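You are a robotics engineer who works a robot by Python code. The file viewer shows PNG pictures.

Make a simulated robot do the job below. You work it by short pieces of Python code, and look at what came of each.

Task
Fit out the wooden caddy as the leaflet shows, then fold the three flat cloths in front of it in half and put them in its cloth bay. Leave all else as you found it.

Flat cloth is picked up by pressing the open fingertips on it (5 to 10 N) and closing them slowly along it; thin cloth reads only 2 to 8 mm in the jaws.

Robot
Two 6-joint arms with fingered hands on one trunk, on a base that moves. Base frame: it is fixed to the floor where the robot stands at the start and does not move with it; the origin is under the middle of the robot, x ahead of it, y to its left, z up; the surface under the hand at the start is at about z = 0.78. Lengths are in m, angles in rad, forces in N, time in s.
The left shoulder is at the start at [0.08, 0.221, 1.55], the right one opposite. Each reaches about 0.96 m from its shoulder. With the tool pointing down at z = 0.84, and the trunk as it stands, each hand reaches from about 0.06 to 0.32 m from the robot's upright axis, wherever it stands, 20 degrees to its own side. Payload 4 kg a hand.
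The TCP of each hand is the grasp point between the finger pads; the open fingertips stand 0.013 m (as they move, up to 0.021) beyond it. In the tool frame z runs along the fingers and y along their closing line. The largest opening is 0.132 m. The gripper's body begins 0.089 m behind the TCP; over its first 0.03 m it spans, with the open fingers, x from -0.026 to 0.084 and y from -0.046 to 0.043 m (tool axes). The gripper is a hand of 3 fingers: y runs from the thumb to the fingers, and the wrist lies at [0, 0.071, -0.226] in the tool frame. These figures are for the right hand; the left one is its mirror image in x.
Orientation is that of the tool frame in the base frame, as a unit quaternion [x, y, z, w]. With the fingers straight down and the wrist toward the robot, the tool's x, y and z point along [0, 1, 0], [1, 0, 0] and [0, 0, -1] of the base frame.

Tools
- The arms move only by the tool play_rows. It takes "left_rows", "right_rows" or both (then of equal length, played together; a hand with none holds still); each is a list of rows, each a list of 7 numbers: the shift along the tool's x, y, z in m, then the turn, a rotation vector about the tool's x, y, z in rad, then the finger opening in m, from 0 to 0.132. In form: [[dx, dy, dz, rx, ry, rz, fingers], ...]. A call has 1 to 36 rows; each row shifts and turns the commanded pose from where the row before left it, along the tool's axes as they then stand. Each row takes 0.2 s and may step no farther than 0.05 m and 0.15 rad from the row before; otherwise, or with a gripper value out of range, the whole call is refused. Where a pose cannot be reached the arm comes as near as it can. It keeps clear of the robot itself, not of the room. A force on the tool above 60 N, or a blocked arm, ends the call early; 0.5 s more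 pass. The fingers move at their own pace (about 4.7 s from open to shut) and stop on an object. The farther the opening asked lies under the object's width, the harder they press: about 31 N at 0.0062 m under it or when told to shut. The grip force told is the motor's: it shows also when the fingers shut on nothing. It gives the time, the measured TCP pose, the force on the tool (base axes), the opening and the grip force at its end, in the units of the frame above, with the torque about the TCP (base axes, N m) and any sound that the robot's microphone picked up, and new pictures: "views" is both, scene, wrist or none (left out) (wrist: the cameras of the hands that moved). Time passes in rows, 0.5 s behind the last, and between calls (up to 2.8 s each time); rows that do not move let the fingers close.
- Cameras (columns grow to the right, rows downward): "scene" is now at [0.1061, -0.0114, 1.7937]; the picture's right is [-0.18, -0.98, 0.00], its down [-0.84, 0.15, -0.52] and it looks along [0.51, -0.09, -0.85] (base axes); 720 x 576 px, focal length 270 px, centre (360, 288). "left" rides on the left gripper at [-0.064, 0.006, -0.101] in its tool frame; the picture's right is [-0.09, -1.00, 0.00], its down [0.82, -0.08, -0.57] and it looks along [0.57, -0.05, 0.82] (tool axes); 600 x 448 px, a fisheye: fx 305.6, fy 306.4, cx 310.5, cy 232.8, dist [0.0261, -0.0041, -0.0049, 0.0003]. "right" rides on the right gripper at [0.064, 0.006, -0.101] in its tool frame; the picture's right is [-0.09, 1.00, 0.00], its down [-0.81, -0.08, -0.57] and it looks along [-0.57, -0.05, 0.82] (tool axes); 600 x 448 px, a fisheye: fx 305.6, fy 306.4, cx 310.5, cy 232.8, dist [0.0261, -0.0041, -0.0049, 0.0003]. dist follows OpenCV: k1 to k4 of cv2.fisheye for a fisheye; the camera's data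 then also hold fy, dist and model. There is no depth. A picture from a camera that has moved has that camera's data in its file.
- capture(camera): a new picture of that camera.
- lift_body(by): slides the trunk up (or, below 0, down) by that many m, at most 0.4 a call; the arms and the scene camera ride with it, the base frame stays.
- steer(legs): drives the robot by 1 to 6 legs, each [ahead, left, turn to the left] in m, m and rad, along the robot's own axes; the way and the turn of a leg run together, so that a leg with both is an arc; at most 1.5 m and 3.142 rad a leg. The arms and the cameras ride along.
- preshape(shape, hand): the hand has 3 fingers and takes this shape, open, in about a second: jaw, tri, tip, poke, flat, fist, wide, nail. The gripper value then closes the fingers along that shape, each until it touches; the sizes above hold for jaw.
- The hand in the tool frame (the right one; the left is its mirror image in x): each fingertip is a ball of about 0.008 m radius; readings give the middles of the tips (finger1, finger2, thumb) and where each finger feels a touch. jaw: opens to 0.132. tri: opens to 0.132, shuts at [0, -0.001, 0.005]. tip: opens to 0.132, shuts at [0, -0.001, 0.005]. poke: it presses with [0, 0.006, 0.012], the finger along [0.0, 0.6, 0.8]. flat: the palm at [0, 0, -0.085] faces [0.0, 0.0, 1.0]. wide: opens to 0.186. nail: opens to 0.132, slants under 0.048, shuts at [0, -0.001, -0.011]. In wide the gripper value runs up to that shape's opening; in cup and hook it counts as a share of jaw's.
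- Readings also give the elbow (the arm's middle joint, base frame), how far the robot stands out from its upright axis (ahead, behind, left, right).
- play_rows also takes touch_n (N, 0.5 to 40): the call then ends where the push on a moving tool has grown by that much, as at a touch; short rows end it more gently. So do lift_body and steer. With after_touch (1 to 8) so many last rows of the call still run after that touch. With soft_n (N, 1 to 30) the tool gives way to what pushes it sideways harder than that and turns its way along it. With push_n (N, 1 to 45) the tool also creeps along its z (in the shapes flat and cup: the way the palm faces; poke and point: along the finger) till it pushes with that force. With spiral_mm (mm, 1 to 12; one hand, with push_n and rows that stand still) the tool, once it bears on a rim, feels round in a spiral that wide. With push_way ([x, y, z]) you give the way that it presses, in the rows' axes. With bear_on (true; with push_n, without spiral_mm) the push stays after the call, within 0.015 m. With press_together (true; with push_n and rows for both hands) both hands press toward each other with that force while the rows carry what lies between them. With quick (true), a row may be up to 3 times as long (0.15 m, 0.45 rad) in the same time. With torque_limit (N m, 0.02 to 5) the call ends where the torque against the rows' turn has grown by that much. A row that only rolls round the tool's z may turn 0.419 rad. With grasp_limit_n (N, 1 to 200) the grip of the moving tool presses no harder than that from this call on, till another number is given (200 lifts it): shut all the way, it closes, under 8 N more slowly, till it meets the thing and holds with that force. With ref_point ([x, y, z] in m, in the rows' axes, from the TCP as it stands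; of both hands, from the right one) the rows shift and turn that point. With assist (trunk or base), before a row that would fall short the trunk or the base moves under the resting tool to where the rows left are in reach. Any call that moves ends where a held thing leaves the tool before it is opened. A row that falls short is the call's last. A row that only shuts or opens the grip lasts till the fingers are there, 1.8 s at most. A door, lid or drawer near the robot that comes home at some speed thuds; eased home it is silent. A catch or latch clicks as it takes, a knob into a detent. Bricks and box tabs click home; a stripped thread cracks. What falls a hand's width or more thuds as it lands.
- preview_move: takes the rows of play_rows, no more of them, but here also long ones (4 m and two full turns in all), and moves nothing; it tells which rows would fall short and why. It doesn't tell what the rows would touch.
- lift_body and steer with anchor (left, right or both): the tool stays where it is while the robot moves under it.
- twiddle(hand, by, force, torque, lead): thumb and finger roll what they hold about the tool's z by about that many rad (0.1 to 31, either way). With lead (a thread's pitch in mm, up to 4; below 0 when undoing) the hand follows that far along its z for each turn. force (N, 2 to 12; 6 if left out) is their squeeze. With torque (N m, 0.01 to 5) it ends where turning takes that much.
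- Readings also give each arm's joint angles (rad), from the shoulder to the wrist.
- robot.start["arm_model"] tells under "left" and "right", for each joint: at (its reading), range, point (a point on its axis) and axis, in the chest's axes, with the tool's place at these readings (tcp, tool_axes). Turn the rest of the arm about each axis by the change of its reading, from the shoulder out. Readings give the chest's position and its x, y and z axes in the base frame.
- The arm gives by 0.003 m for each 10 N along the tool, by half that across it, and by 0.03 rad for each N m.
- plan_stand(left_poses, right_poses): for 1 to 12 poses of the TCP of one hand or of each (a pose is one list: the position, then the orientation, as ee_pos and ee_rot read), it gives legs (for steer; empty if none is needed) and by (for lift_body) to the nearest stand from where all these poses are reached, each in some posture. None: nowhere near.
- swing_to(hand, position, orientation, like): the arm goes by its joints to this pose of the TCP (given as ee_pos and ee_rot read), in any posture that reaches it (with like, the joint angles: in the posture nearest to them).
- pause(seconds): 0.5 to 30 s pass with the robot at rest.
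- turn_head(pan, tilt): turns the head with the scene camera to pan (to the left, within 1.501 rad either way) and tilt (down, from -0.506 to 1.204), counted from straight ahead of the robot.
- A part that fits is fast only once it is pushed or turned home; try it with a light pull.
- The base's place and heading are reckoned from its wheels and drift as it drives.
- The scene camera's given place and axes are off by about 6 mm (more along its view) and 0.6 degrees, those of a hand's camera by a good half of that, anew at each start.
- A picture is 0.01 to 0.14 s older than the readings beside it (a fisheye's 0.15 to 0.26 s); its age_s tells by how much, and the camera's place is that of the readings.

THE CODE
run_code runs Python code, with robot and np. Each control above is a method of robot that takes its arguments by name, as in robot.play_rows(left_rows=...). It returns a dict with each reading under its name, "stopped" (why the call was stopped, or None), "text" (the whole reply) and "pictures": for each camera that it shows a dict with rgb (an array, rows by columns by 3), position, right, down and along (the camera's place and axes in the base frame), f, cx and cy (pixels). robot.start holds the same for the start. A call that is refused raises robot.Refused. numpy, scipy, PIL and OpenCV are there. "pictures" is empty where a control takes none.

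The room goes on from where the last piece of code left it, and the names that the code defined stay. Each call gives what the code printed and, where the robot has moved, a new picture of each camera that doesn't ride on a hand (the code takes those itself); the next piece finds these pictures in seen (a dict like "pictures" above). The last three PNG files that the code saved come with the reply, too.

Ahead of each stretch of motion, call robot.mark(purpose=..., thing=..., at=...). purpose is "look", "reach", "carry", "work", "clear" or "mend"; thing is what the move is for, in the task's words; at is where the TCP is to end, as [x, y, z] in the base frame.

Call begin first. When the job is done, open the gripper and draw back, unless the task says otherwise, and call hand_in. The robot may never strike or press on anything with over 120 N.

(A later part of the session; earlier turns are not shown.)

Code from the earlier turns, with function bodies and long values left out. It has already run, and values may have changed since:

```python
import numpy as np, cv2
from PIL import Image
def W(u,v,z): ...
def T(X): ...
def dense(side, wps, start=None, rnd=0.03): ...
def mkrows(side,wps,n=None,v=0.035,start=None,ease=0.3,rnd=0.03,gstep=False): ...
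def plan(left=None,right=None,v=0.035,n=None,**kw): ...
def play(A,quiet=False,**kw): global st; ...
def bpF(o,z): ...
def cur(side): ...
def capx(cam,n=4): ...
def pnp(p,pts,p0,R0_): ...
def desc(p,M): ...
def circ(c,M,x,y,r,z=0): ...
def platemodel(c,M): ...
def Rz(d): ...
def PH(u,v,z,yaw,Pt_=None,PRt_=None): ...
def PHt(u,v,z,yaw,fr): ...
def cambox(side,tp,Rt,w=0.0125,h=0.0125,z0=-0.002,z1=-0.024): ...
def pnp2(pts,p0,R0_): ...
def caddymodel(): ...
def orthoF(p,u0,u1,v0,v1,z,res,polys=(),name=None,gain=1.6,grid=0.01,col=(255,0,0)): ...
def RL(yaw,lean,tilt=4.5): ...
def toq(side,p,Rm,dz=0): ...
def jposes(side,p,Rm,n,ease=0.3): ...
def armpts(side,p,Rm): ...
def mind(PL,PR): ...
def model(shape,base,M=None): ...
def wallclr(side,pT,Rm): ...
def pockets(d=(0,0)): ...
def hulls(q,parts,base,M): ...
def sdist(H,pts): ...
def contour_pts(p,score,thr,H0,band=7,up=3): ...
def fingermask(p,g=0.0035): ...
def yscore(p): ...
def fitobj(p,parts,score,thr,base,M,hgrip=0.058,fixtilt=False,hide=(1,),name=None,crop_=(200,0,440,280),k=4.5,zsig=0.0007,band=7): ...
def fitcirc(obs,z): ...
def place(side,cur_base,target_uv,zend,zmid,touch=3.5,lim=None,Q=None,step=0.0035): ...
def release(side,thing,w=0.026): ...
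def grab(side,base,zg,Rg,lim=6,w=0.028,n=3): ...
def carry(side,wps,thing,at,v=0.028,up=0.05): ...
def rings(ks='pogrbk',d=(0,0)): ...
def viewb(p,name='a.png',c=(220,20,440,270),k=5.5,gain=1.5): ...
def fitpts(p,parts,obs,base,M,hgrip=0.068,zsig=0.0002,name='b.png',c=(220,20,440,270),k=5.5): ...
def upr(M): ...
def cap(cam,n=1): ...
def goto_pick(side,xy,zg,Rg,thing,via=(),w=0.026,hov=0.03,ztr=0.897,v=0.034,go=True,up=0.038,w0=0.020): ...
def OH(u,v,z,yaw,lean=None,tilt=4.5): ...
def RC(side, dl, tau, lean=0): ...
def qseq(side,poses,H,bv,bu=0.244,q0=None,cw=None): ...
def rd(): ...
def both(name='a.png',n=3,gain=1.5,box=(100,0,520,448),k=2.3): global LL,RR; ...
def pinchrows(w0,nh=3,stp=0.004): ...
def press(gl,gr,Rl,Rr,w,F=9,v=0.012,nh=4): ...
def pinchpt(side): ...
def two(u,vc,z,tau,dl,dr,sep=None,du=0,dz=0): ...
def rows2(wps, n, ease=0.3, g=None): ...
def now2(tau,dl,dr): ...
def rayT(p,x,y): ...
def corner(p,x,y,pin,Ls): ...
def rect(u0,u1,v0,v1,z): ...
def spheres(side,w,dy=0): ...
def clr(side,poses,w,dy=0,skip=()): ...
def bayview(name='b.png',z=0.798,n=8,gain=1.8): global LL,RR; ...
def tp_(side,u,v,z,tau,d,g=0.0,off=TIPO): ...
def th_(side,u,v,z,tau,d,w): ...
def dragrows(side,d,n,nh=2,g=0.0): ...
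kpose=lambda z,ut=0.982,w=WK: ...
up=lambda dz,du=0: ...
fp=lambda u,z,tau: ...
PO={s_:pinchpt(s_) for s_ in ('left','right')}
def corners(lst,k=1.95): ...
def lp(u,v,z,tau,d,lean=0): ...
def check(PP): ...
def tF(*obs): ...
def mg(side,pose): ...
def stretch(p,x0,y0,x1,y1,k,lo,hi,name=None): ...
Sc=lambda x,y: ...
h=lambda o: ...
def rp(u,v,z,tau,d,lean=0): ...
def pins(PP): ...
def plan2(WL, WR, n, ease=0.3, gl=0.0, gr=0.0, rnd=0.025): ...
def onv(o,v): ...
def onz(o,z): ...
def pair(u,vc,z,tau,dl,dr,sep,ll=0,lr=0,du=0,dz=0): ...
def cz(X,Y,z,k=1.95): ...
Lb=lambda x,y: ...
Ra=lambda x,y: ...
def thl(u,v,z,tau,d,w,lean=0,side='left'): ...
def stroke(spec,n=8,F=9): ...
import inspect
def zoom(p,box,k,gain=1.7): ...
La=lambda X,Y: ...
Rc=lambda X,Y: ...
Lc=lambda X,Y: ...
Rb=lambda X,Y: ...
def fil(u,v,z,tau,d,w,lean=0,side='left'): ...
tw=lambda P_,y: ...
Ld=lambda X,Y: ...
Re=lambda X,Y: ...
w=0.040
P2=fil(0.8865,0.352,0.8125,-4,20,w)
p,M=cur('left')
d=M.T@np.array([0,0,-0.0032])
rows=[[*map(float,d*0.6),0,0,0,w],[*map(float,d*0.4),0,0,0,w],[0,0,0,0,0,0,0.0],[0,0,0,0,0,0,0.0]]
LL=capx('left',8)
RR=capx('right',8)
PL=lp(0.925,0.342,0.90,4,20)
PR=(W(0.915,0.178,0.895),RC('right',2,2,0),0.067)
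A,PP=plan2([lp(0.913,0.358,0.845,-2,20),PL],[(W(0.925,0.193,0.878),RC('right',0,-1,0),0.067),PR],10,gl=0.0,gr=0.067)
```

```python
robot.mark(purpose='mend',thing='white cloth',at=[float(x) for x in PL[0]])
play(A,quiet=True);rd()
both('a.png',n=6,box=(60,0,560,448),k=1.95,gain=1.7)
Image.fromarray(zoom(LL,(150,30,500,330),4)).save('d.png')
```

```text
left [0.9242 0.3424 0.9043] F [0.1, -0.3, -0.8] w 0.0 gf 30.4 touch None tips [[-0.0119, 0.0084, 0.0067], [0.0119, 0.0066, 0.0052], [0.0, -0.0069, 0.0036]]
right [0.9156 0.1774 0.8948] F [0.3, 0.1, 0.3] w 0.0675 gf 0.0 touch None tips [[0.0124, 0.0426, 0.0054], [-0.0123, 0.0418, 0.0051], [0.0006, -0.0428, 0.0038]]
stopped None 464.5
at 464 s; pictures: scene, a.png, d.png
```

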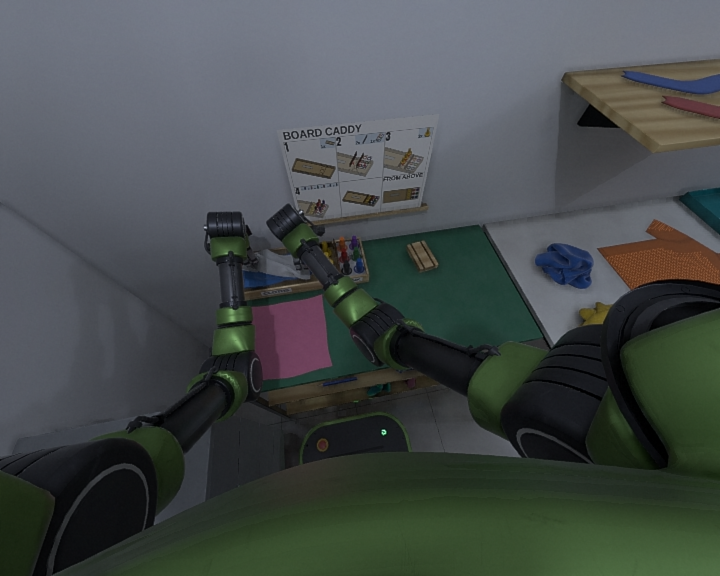

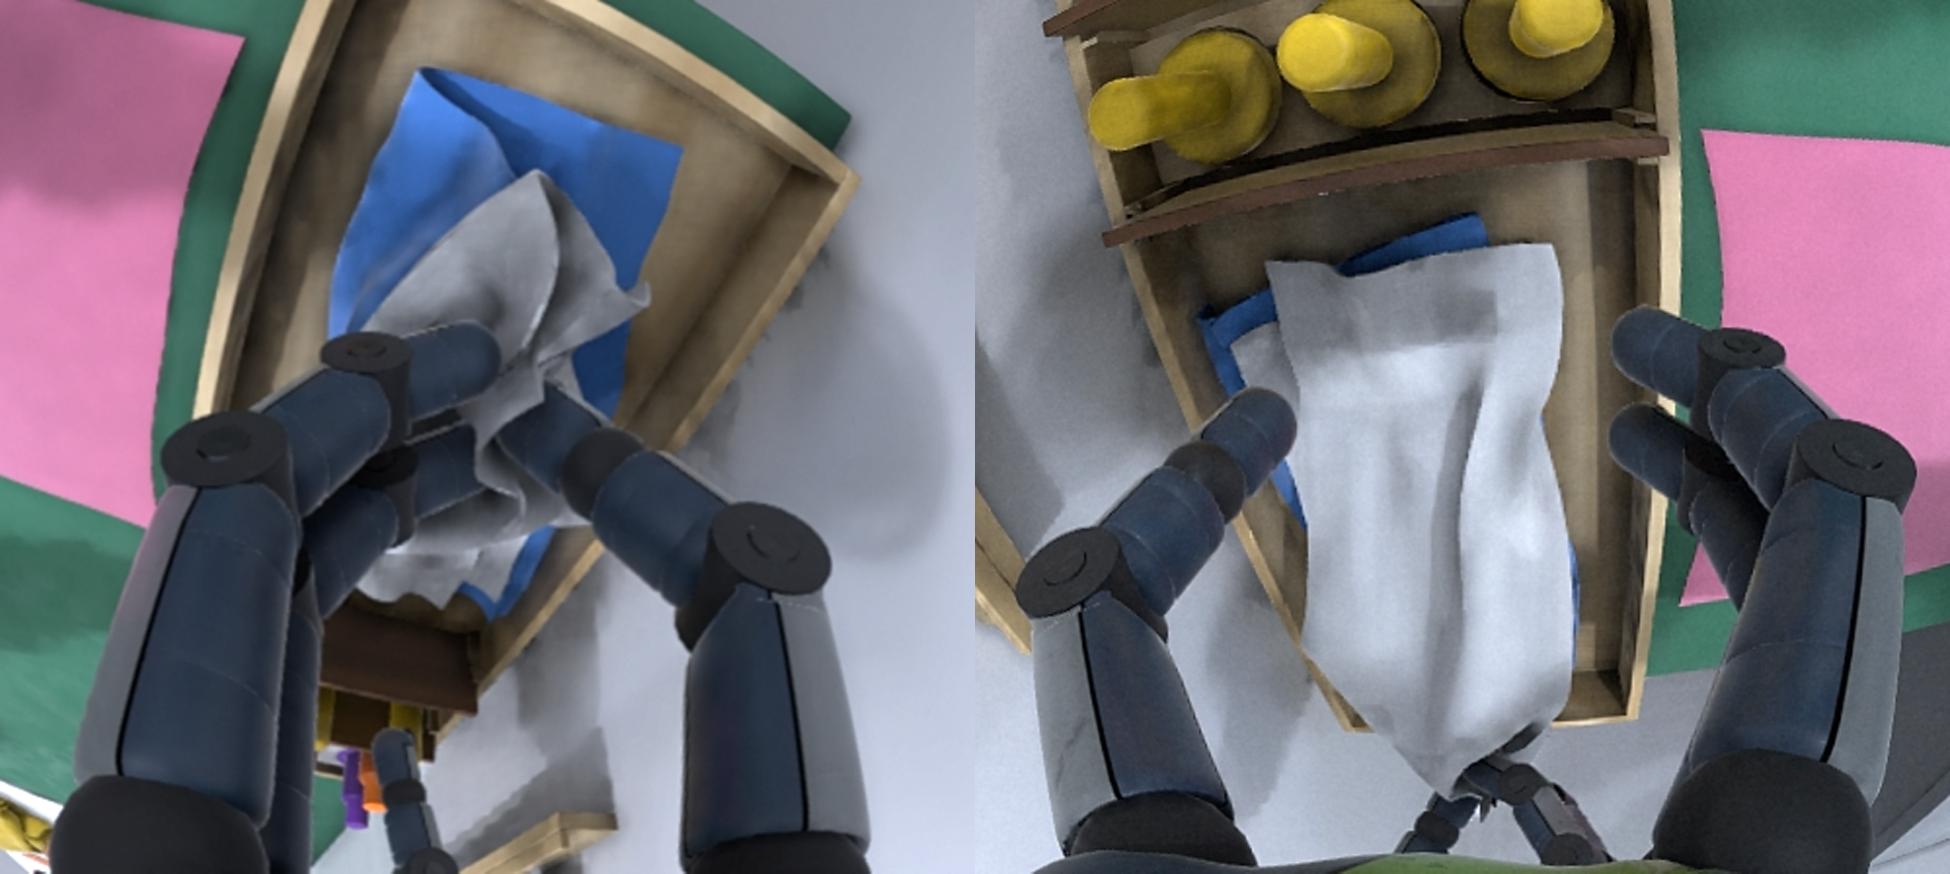

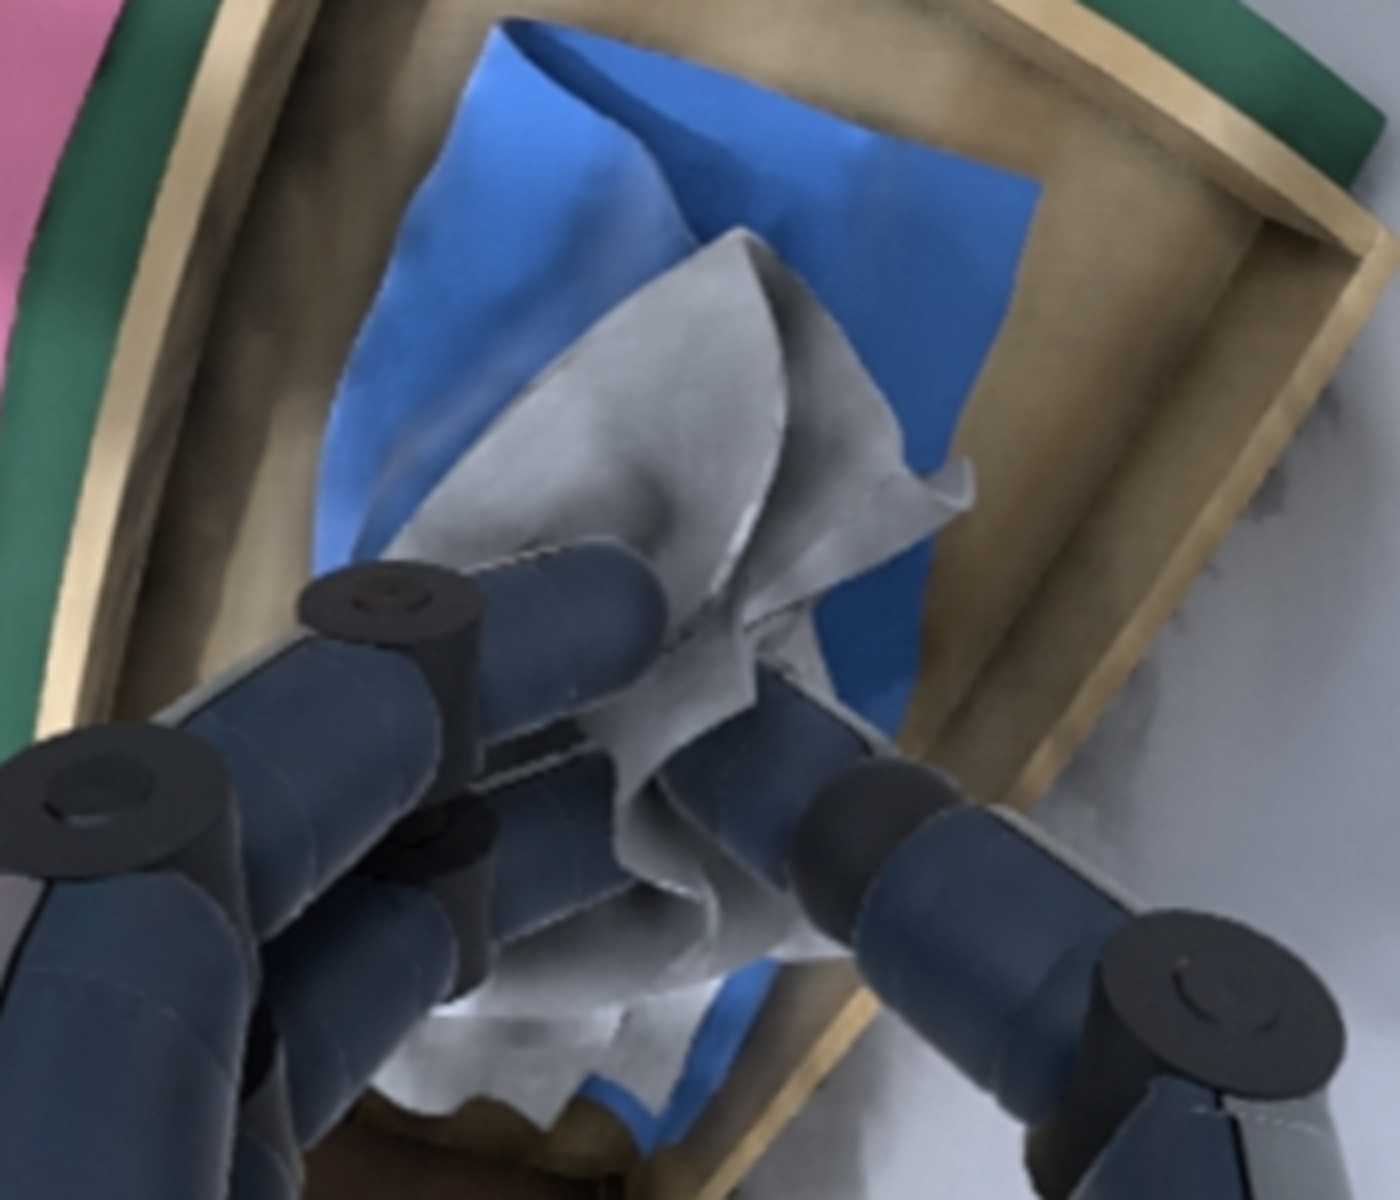

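```python
Ld=lambda X,Y:(LL,150+X/4,30+Y/4)
print('cam',T(LL['position']).round(3))
print('blue corner',bpF(Ld(1042,183),0.796))
for z in (0.80,0.815,0.83): print('fold',z,bpF(Ld(500,22),z),'kink',bpF(Ld(640,140),z+0.02),'mid fold',bpF(Ld(318,480),z))
for z in (0.86,0.88,0.90): print(z,'white loop',bpF(Ld(740,228),z),'w lower corner',bpF(Ld(970,505),z),bpF(Ld(965,458),z))
SC=capx('scene',12)
im=SC['rgb'][235:305,225:335].astype(np.float32)*1.7
Image.fromarray(cv2.resize(np.clip(im,0,255).astype(np.uint8),None,fx=12,fy=12,interpolation=cv2.INTER_CUBIC)).save('e.png')
Image.fromarray(zoom(RR,(190,300,420,448),6,1.9)).save('d.png')
```

```text
cam [0.889 0.405 1.003]
blue corner [0.9722 0.4107 0.796 ]
fold 0.8 [0.8805 0.3948 0.8   ] kink [0.9064 0.3874 0.82  ] mid fold [0.8806 0.3108 0.8   ]
fold 0.815 [0.8812 0.3951 0.815 ] kink [0.905  0.3884 0.835 ] mid fold [0.8812 0.3174 0.815 ]
fold 0.83 [0.8819 0.3955 0.83  ] kink [0.9036 0.3894 0.85  ] mid fold [0.8819 0.324  0.83  ]
0.86 white loop [0.9174 0.3856 0.86  ] w lower corner [0.9604 0.3673 0.86  ] [0.9563 0.3725 0.86  ]
0.88 white loop [0.9135 0.3876 0.88  ] w lower corner [0.9505 0.3719 0.88  ] [0.947  0.3764 0.88  ]
0.9 white loop [0.9096 0.3896 0.9   ] w lower corner [0.9405 0.3764 0.9   ] [0.9376 0.3802 0.9   ]
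at 464 s; pictures: e.png, d.png
```

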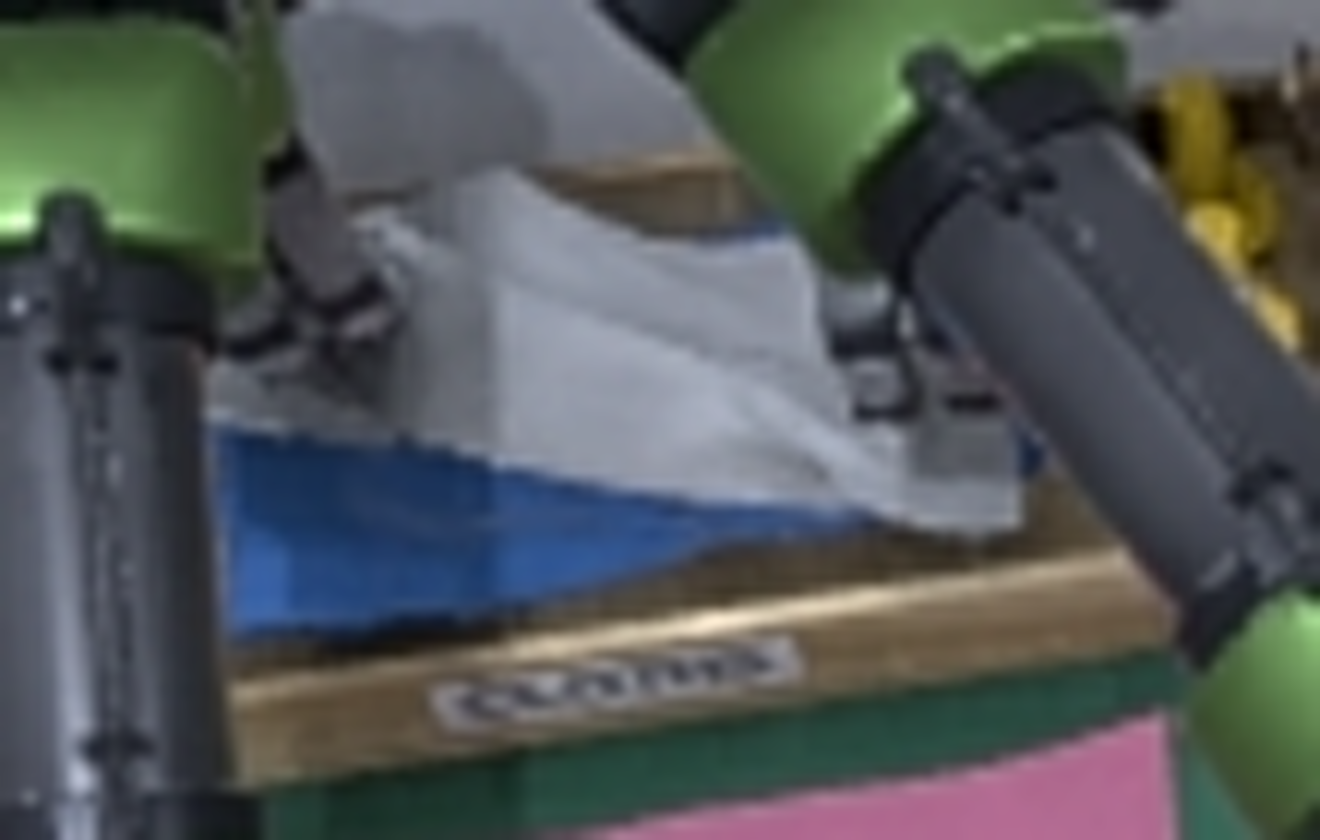

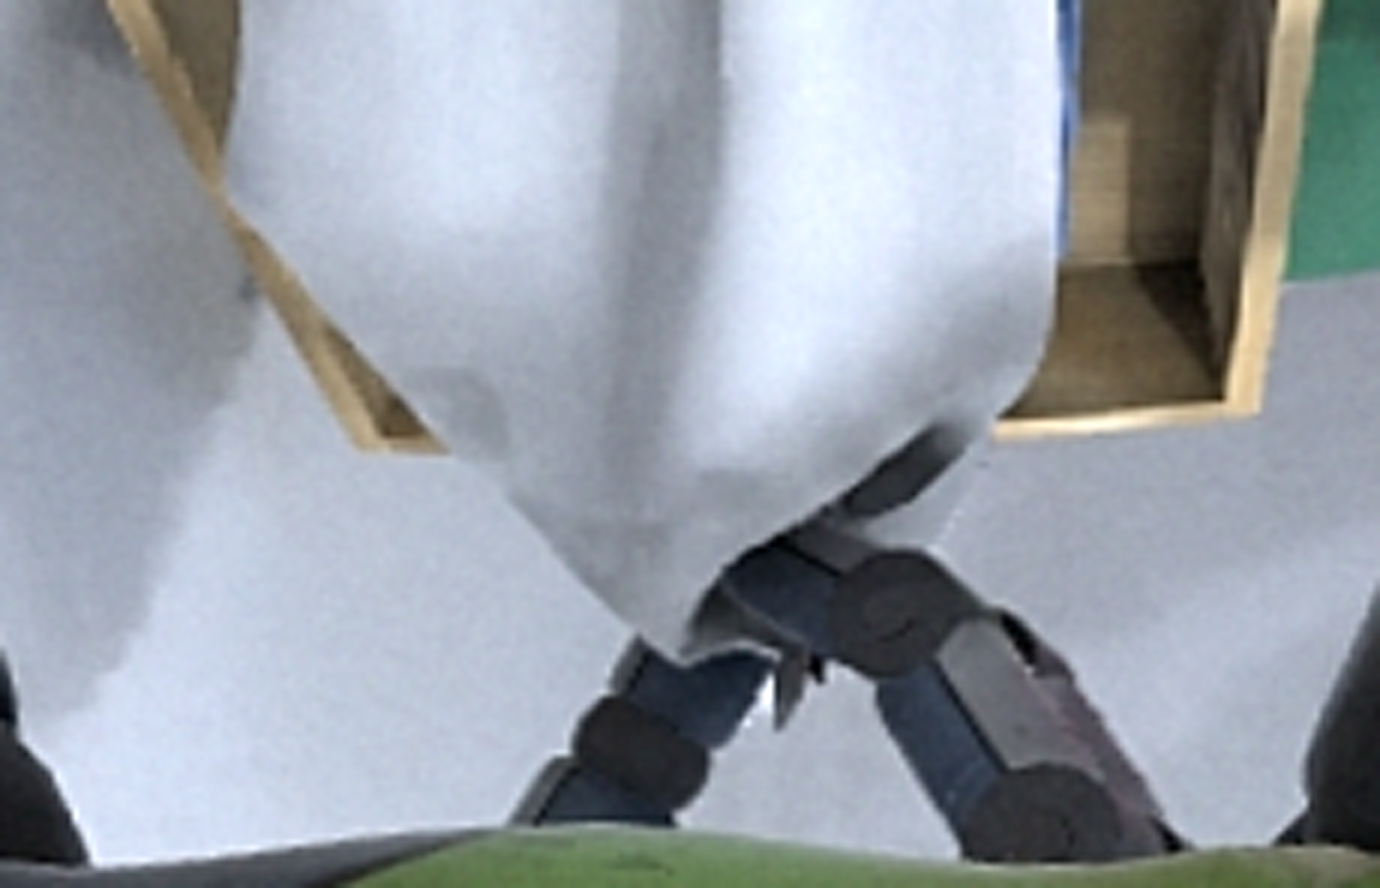

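```python
WL=[lp(0.965,0.348,0.892,12,20),lp(0.990,0.353,0.868,17,20),lp(0.981,0.359,0.846,11,20)]
A,PP=plan(left=WL,n=11)
for r_ in A['left_rows']: r_[6]=0.0
print(clr('left',PP['left'],0),mind(PP['left'],[cur('right')]*11))
print([T(p+M@PO['left']).round(3).tolist() for p,M in PP['left']])
```

```text
Traceback (most recent call last):
  File "code11", line 9, in dense
    p0,R0_=start if start is not None else cur(side)
                                           ~~~^^^^^^
  File "code46", line 11, in cur
    p=robot.capture(camera=side)['pictures'][side];p=dict(p);p['cam']=side;p['stand']=STAND;return toolW(p)
                                                                                                   ~~~~~^^^
  File "code46", line 9, in toolW
    tp,Rt=toolfrom(p,p['cam']);A_,b_=sT(p.get('stand',0),so);return A_@tp+b_,A_@Rt
                                     ~~^^^^^^^^^^^^^^^^^^^^^
  File "code46", line 4, in sT
    o=(so or SOFF)[k];M=R.from_euler('z',o[2]).as_matrix();return M,SC-M@SC+np.array([o[0],o[1],0])
                                                                       ~^~~
ValueError: matmul: Input operand 1 does not have enough dimensions (has 0, gufunc core with signature (n?,k),(k,m?)->(n?,m?) requires 1)
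at 464 s; pictures: none, as the robot has not moved
```

```python
SC=W(0.9,0,0)
print(T(cur('left')[0]).round(4))
WL=[lp(0.965,0.348,0.892,12,20),lp(0.990,0.353,0.868,17,20),lp(0.981,0.359,0.846,11,20)]
A,PP=plan(left=WL,n=11)
for r_ in A['left_rows']: r_[6]=0.0
print(clr('left',PP['left'],0),mind(PP['left'],[cur('right')]*11))
print([T(p+M@PO['left']).round(3).tolist() for p,M in PP['left']])
```

```text
[0.9242 0.3424 0.9043]
left rows 11 min margin 0.22 at 0 end 0.29 [ 0.01  0.48  0.    1.28 -0.27 -0.91 -2.72]
[('wall', (0.0148, 7)), ('back', (0.0235, 10)), ('floor', (0.0417, 10))] [0.14 0.14 0.14 0.14 0.15 0.15 0.15 0.15 0.15 0.16 0.16]
[[0.929, 0.343, 0.898], [0.936, 0.344, 0.897], [0.947, 0.345, 0.895], [0.959, 0.347, 0.892], [0.969, 0.349, 0.887], [0.978, 0.351, 0.88], [0.985, 0.352, 0.871], [0.987, 0.355, 0.862], [0.984, 0.357, 0.854], [0.982, 0.358, 0.849], [0.981, 0.359, 0.846]]
at 464 s; pictures: none, as the robot has not moved
```

```python
robot.mark(purpose='mend',thing='white and blue cloth',at=[float(x) for x in WL[-1][0]])
play(A,quiet=True);rd()
both('a.png',n=6,box=(60,0,560,448),k=1.95,gain=1.7)
Image.fromarray(zoom(LL,(150,30,500,330),4)).save('d.png')
```

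```text
left [0.9791 0.3585 0.851 ] F [0.0, -1.2, -0.4] w 0.0 gf 30.9 touch None tips [[-0.0119, 0.0084, 0.0067], [0.0116, 0.0049, 0.0053], [0.0, -0.0069, 0.0036]]
right [0.9156 0.1773 0.8948] F [0.2, 0.0, 0.4] w 0.0675 gf 0.1 touch None tips [[0.0124, 0.0426, 0.0054], [-0.0123, 0.0418, 0.0051], [0.0006, -0.0428, 0.0038]]
stopped None 467.2
at 467 s; pictures: scene, a.png, d.png
```

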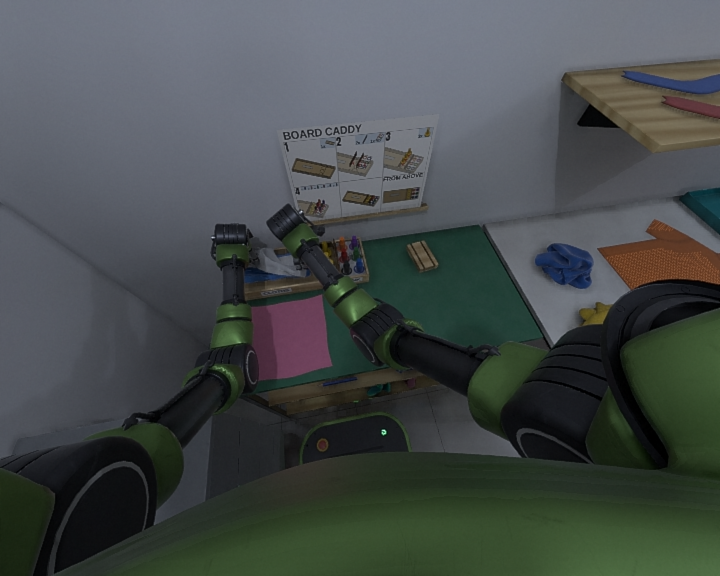

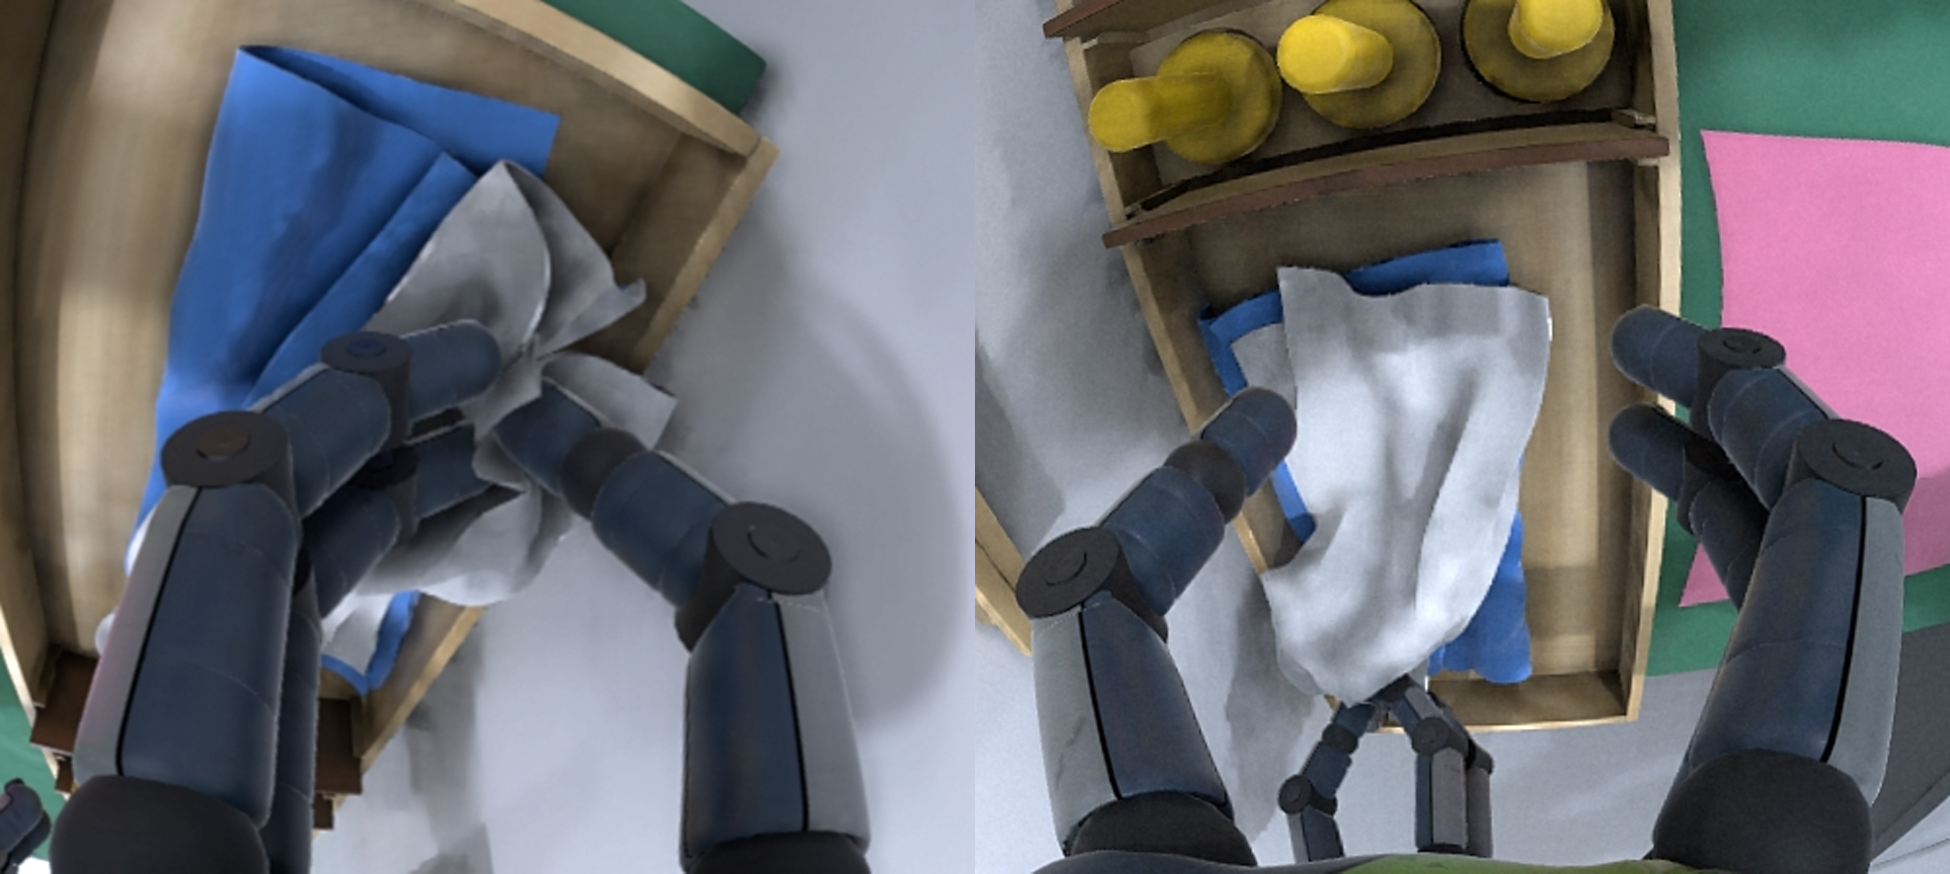

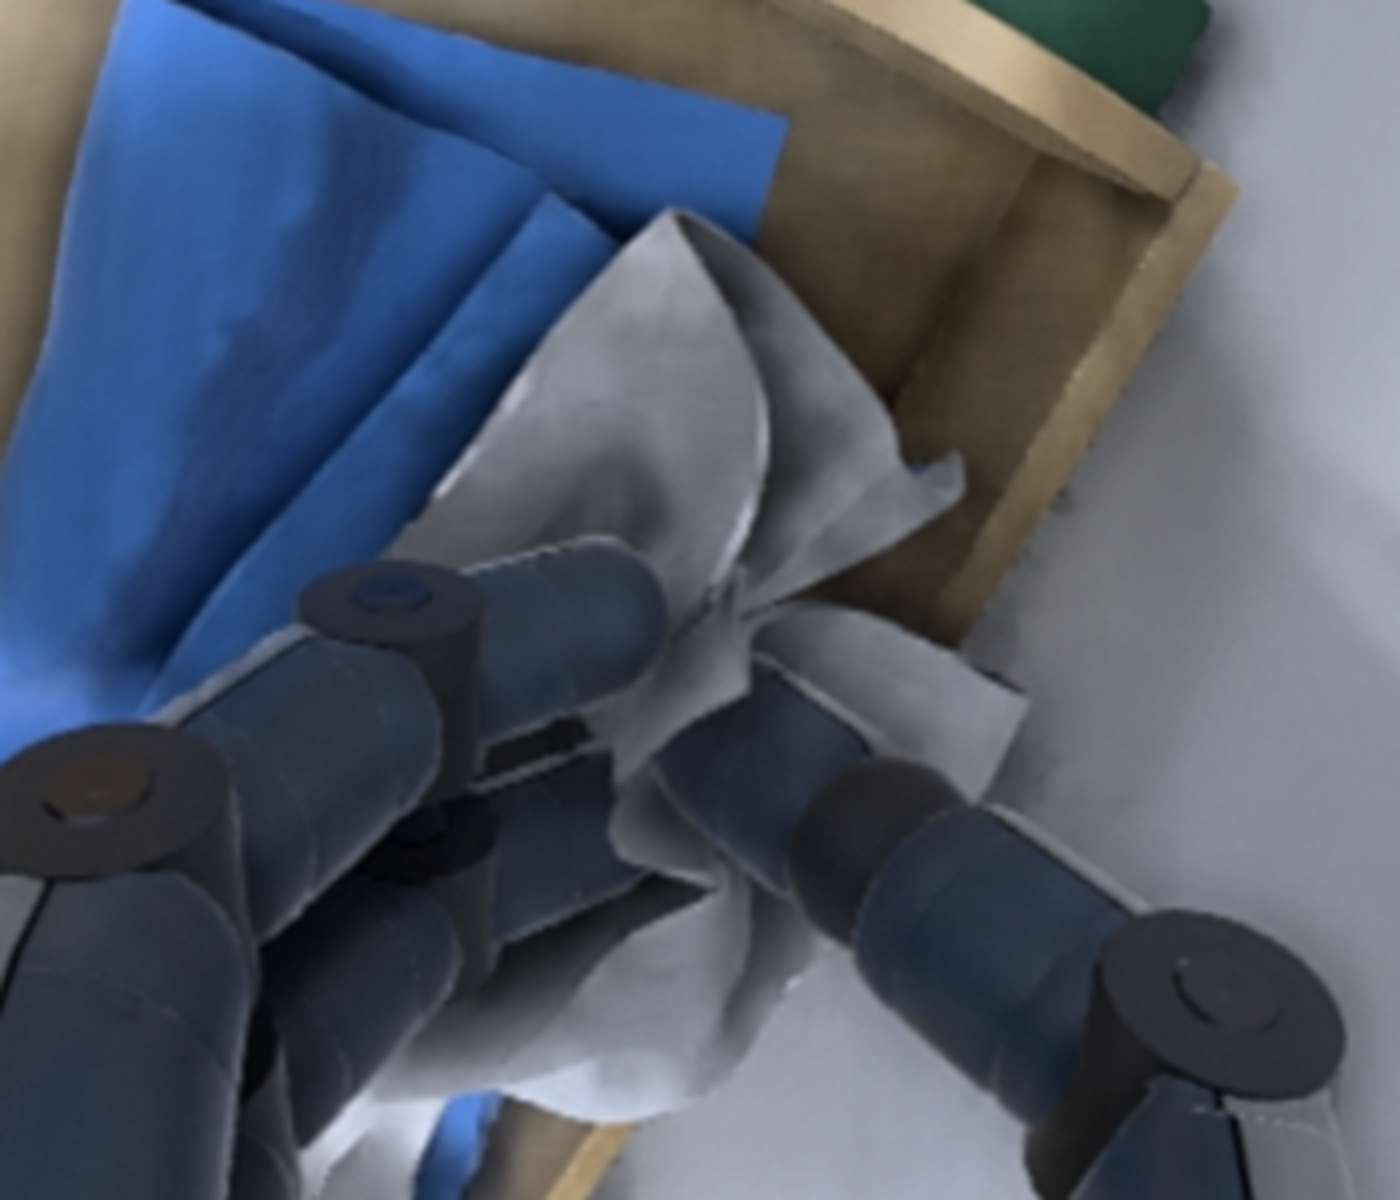

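```python
w=0.05
P1=lp(0.968,0.363,0.838,10,20)
th=tw(P1,[0,-0.008,0.004]);print(th)
P2=thl(th[0]+0.002,th[1]+0.001,th[2]+0.002,0,20,w)
A1,PP1=plan(left=[P1],n=3)
rows=[r_[:6]+[0.0] for r_ in A1['left_rows']]
rows2,PP2=mkrows('left',[P2],4,start=P1[:2]) if 'start' in inspect.signature(dense).parameters else (None,None)
print(clr('left',PP1['left'],0),clr('left',PP2,w))
print(np.round(rows2,4))
```

```text
[0.9742 0.3656 0.8404]
left rows 3 min margin 0.27 at 2 end 0.27 [ 0.02  0.45  0.    1.31 -0.26 -0.92 -2.73]
[('wall', (0.0194, 0)), ('back', (0.025, 0)), ('floor', (0.0339, 2))] [('back', (0.0159, 0)), ('wall', (0.0162, 0)), ('floor', (0.0316, 0))]
[[ 0.0001  0.004  -0.0013 -0.0297 -0.0108 -0.      0.009 ]
 [ 0.0001  0.0072 -0.0021 -0.0523 -0.0191 -0.      0.025 ]
 [ 0.      0.0073 -0.0017 -0.0523 -0.0191  0.      0.041 ]
 [ 0.      0.0042 -0.0007 -0.0297 -0.0108 -0.      0.05  ]]
at 467 s; pictures: none, as the robot has not moved
```

```python
A={'left_rows':rows+[r_[:6]+[w] for r_ in rows2]}
A['left_rows'][3][6]=0.0
play(A,quiet=True);rd()
both('a.png',n=6,box=(60,0,560,448),k=1.95,gain=1.7)
Image.fromarray(zoom(LL,(150,30,500,330),4)).save('d.png')
Image.fromarray(zoom(RR,(180,250,400,400),6,1.9)).save('e.png')
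```

```text
left [0.9443 0.3547 0.8465] F [0.1, -0.6, -0.4] w 0.051 gf 0.1 touch None tips [[-0.0123, 0.0325, 0.0049], [0.0121, 0.0325, 0.0058], [0.0002, -0.0351, 0.004]]
right [0.9156 0.1774 0.8948] F [0.2, 0.0, 0.4] w 0.0675 gf 0.0 touch None tips [[0.0124, 0.0426, 0.0054], [-0.0123, 0.0418, 0.0051], [0.0006, -0.0428, 0.0038]]
stopped None 469.1
at 469 s; pictures: scene, a.png, d.png, e.png
```

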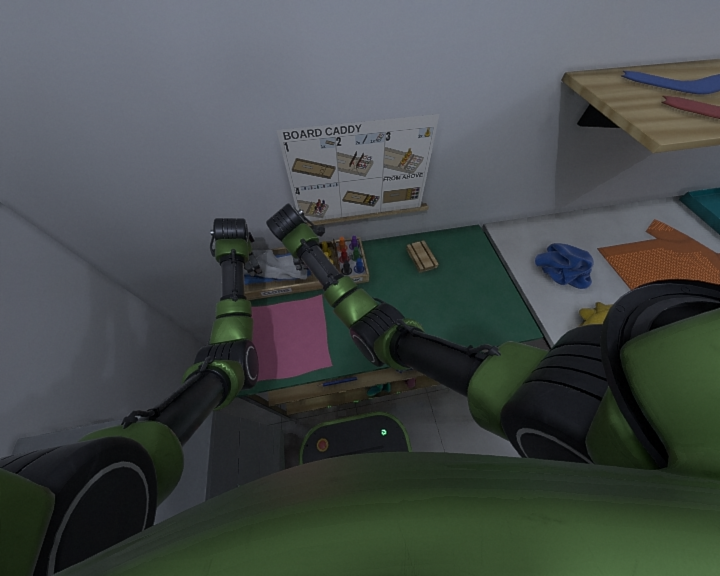

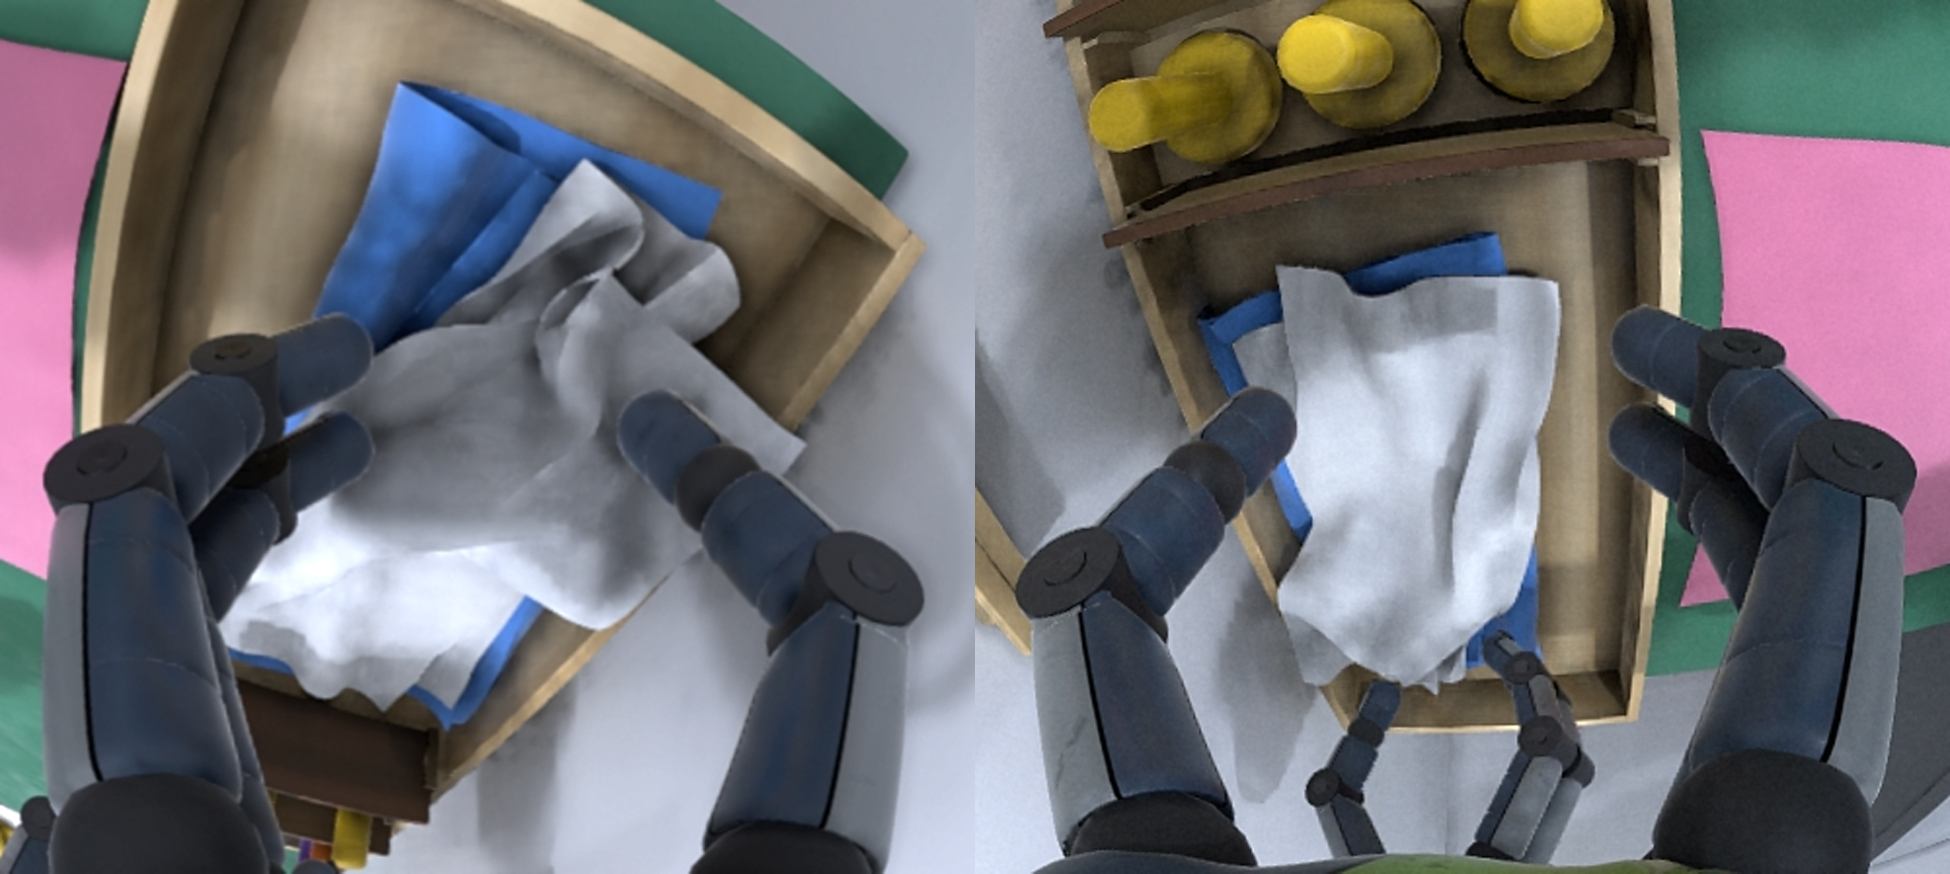

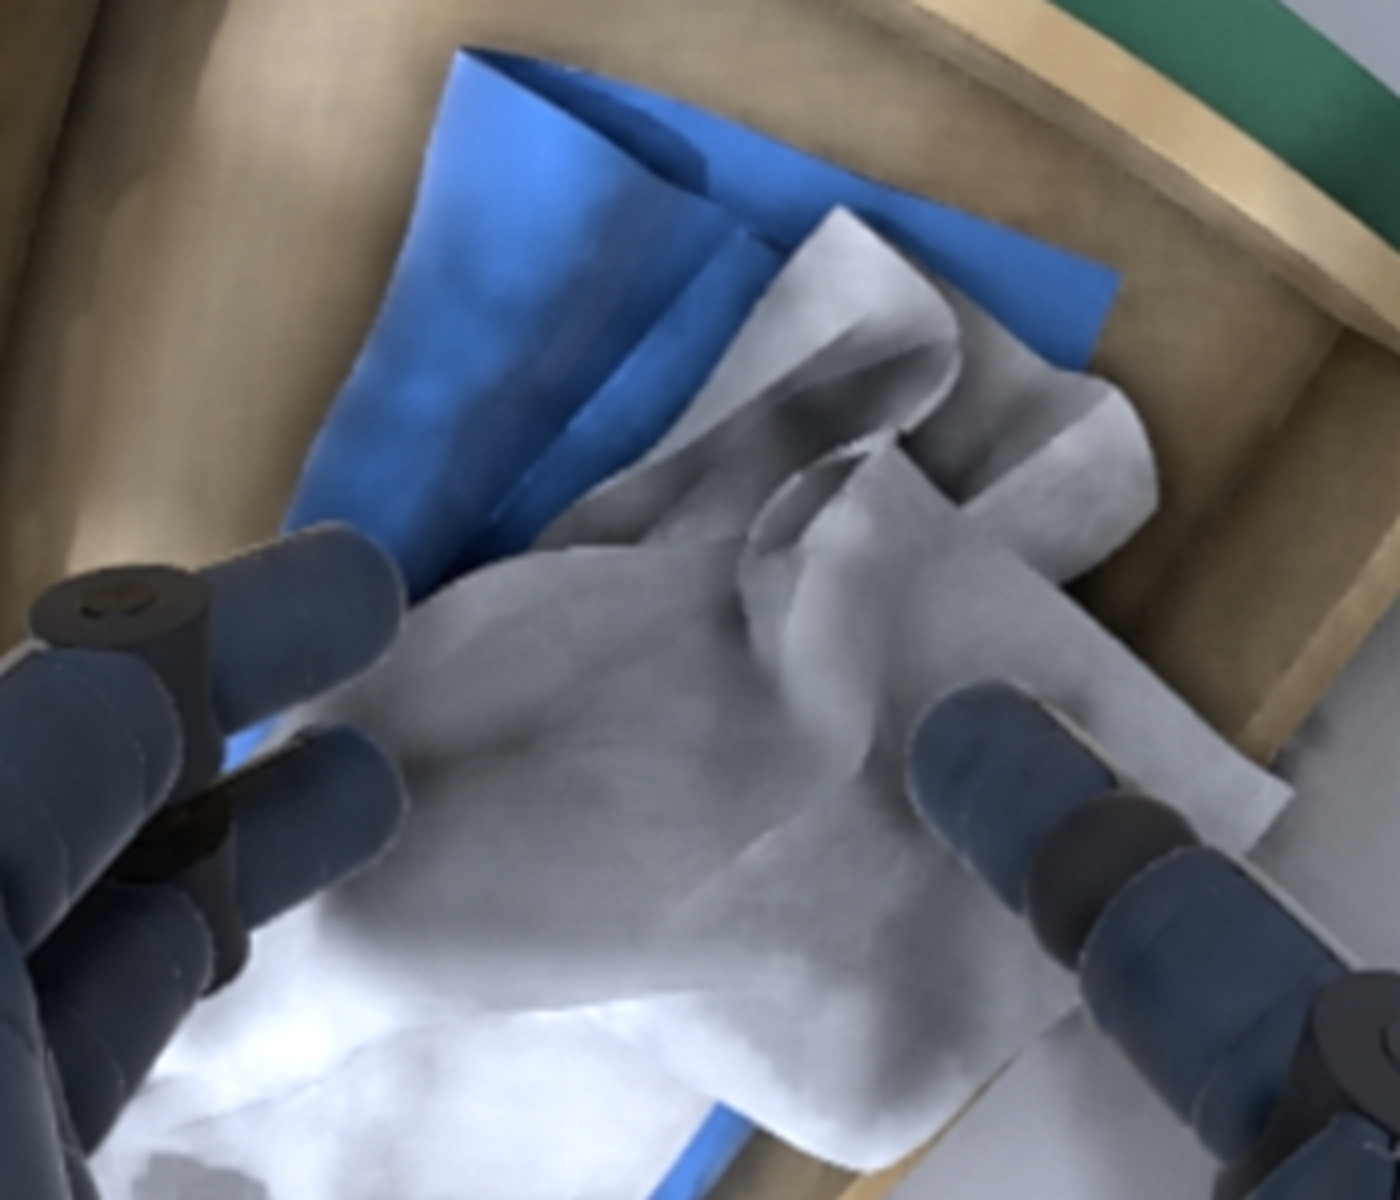

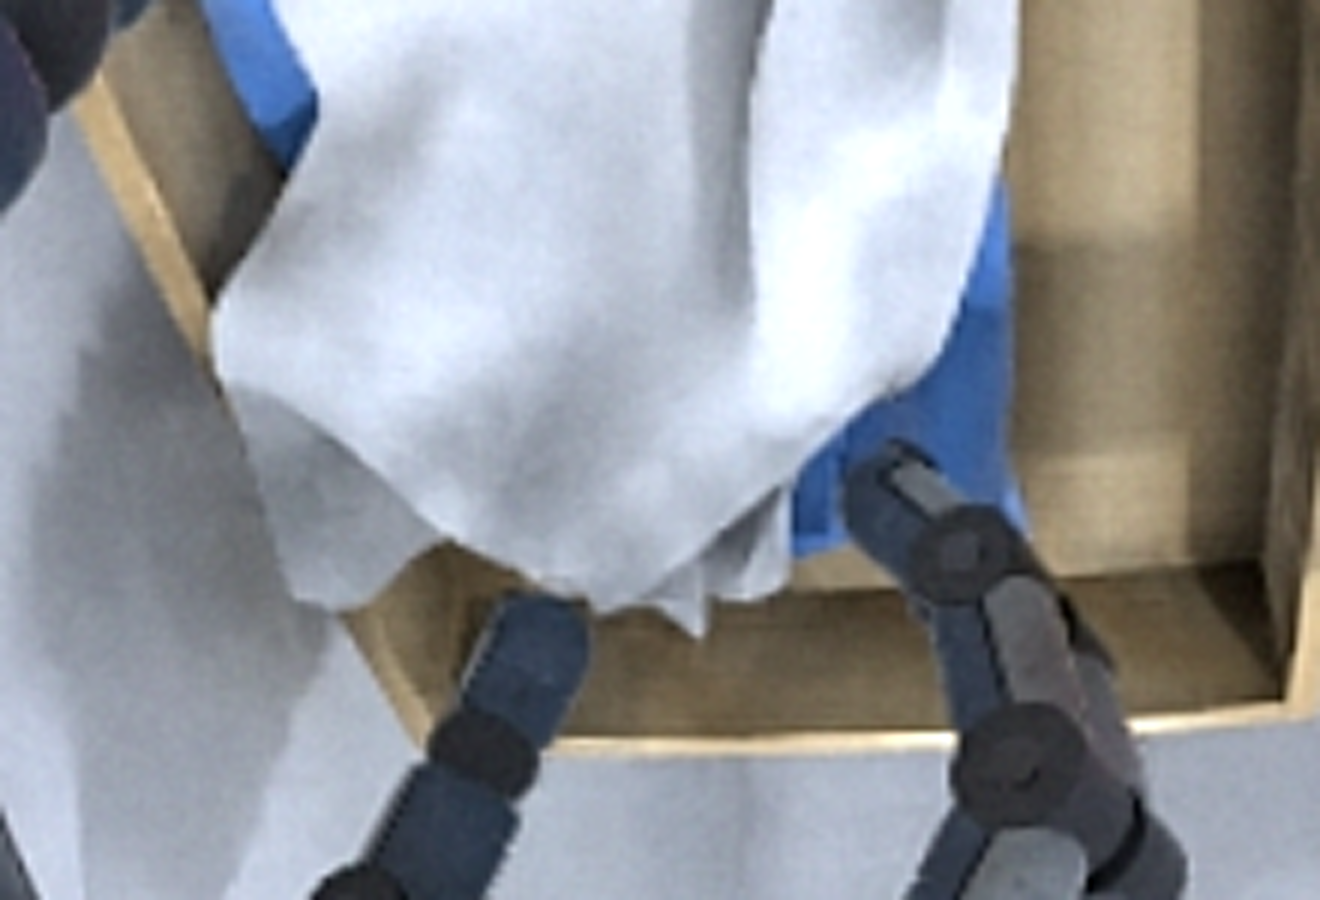

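```python
Ld=lambda X,Y:(LL,150+X/4,30+Y/4); Re=lambda X,Y:(RR,180+X/6,250+Y/6)
print('ridge L end',tF(Ld(890,435),Re(697,635)))
print('upper corner',tF(Ld(1295,795),Re(300,600)))
print('old fold',tF(Ld(838,208),Re(788,585)))
print('blue fold',tF(Ld(460,48),Re(1025,545)))
print('blue pleat',tF(Ld(742,230),Re(835,550)))
print('far bulge',tF(Ld(860,1168),Re(212,320)))
print('fold bulge',tF(Ld(290,715),Re(940,355)))
print('crest',tF(Ld(860,770),Re(600,610)))
for z in (0.80,0.81,0.82,0.83): print(z,'w lower corner',bpF(Ld(1155,490),z),bpF(Ld(1115,385),z))
bayview('b.png',0.822)
```

```text
ridge L end (array([0.957, 0.388, 0.827]), [0.0022, 0.0022], 1.323)
upper corner (array([1.027, 0.375, 0.828]), [0.0008, 0.0008], 1.371)
old fold (array([0.944, 0.405, 0.806]), [0.0017, 0.0017], 1.306)
blue fold (array([0.899, 0.403, 0.802]), [0.0023, 0.0023], 1.27)
blue pleat (array([0.935, 0.398, 0.804]), [0.001, 0.001], 1.296)
far bulge (array([1.01 , 0.293, 0.833]), [0.0025, 0.0025], 1.342)
fold bulge (array([0.91 , 0.325, 0.82 ]), [0.0019, 0.0019], 1.267)
crest (array([0.967, 0.358, 0.84 ]), [0.0012, 0.0012], 1.331)
0.8 w lower corner [0.9984 0.394  0.8   ] [0.9852 0.403  0.8   ]
0.81 w lower corner [0.9928 0.3952 0.81  ] [0.9805 0.4036 0.81  ]
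0.82 w lower corner [0.9872 0.3965 0.82  ] [0.9758 0.4042 0.82  ]
0.83 w lower corner [0.9816 0.3977 0.83  ] [0.9711 0.4049 0.83  ]
at 469 s; pictures: b.png
```

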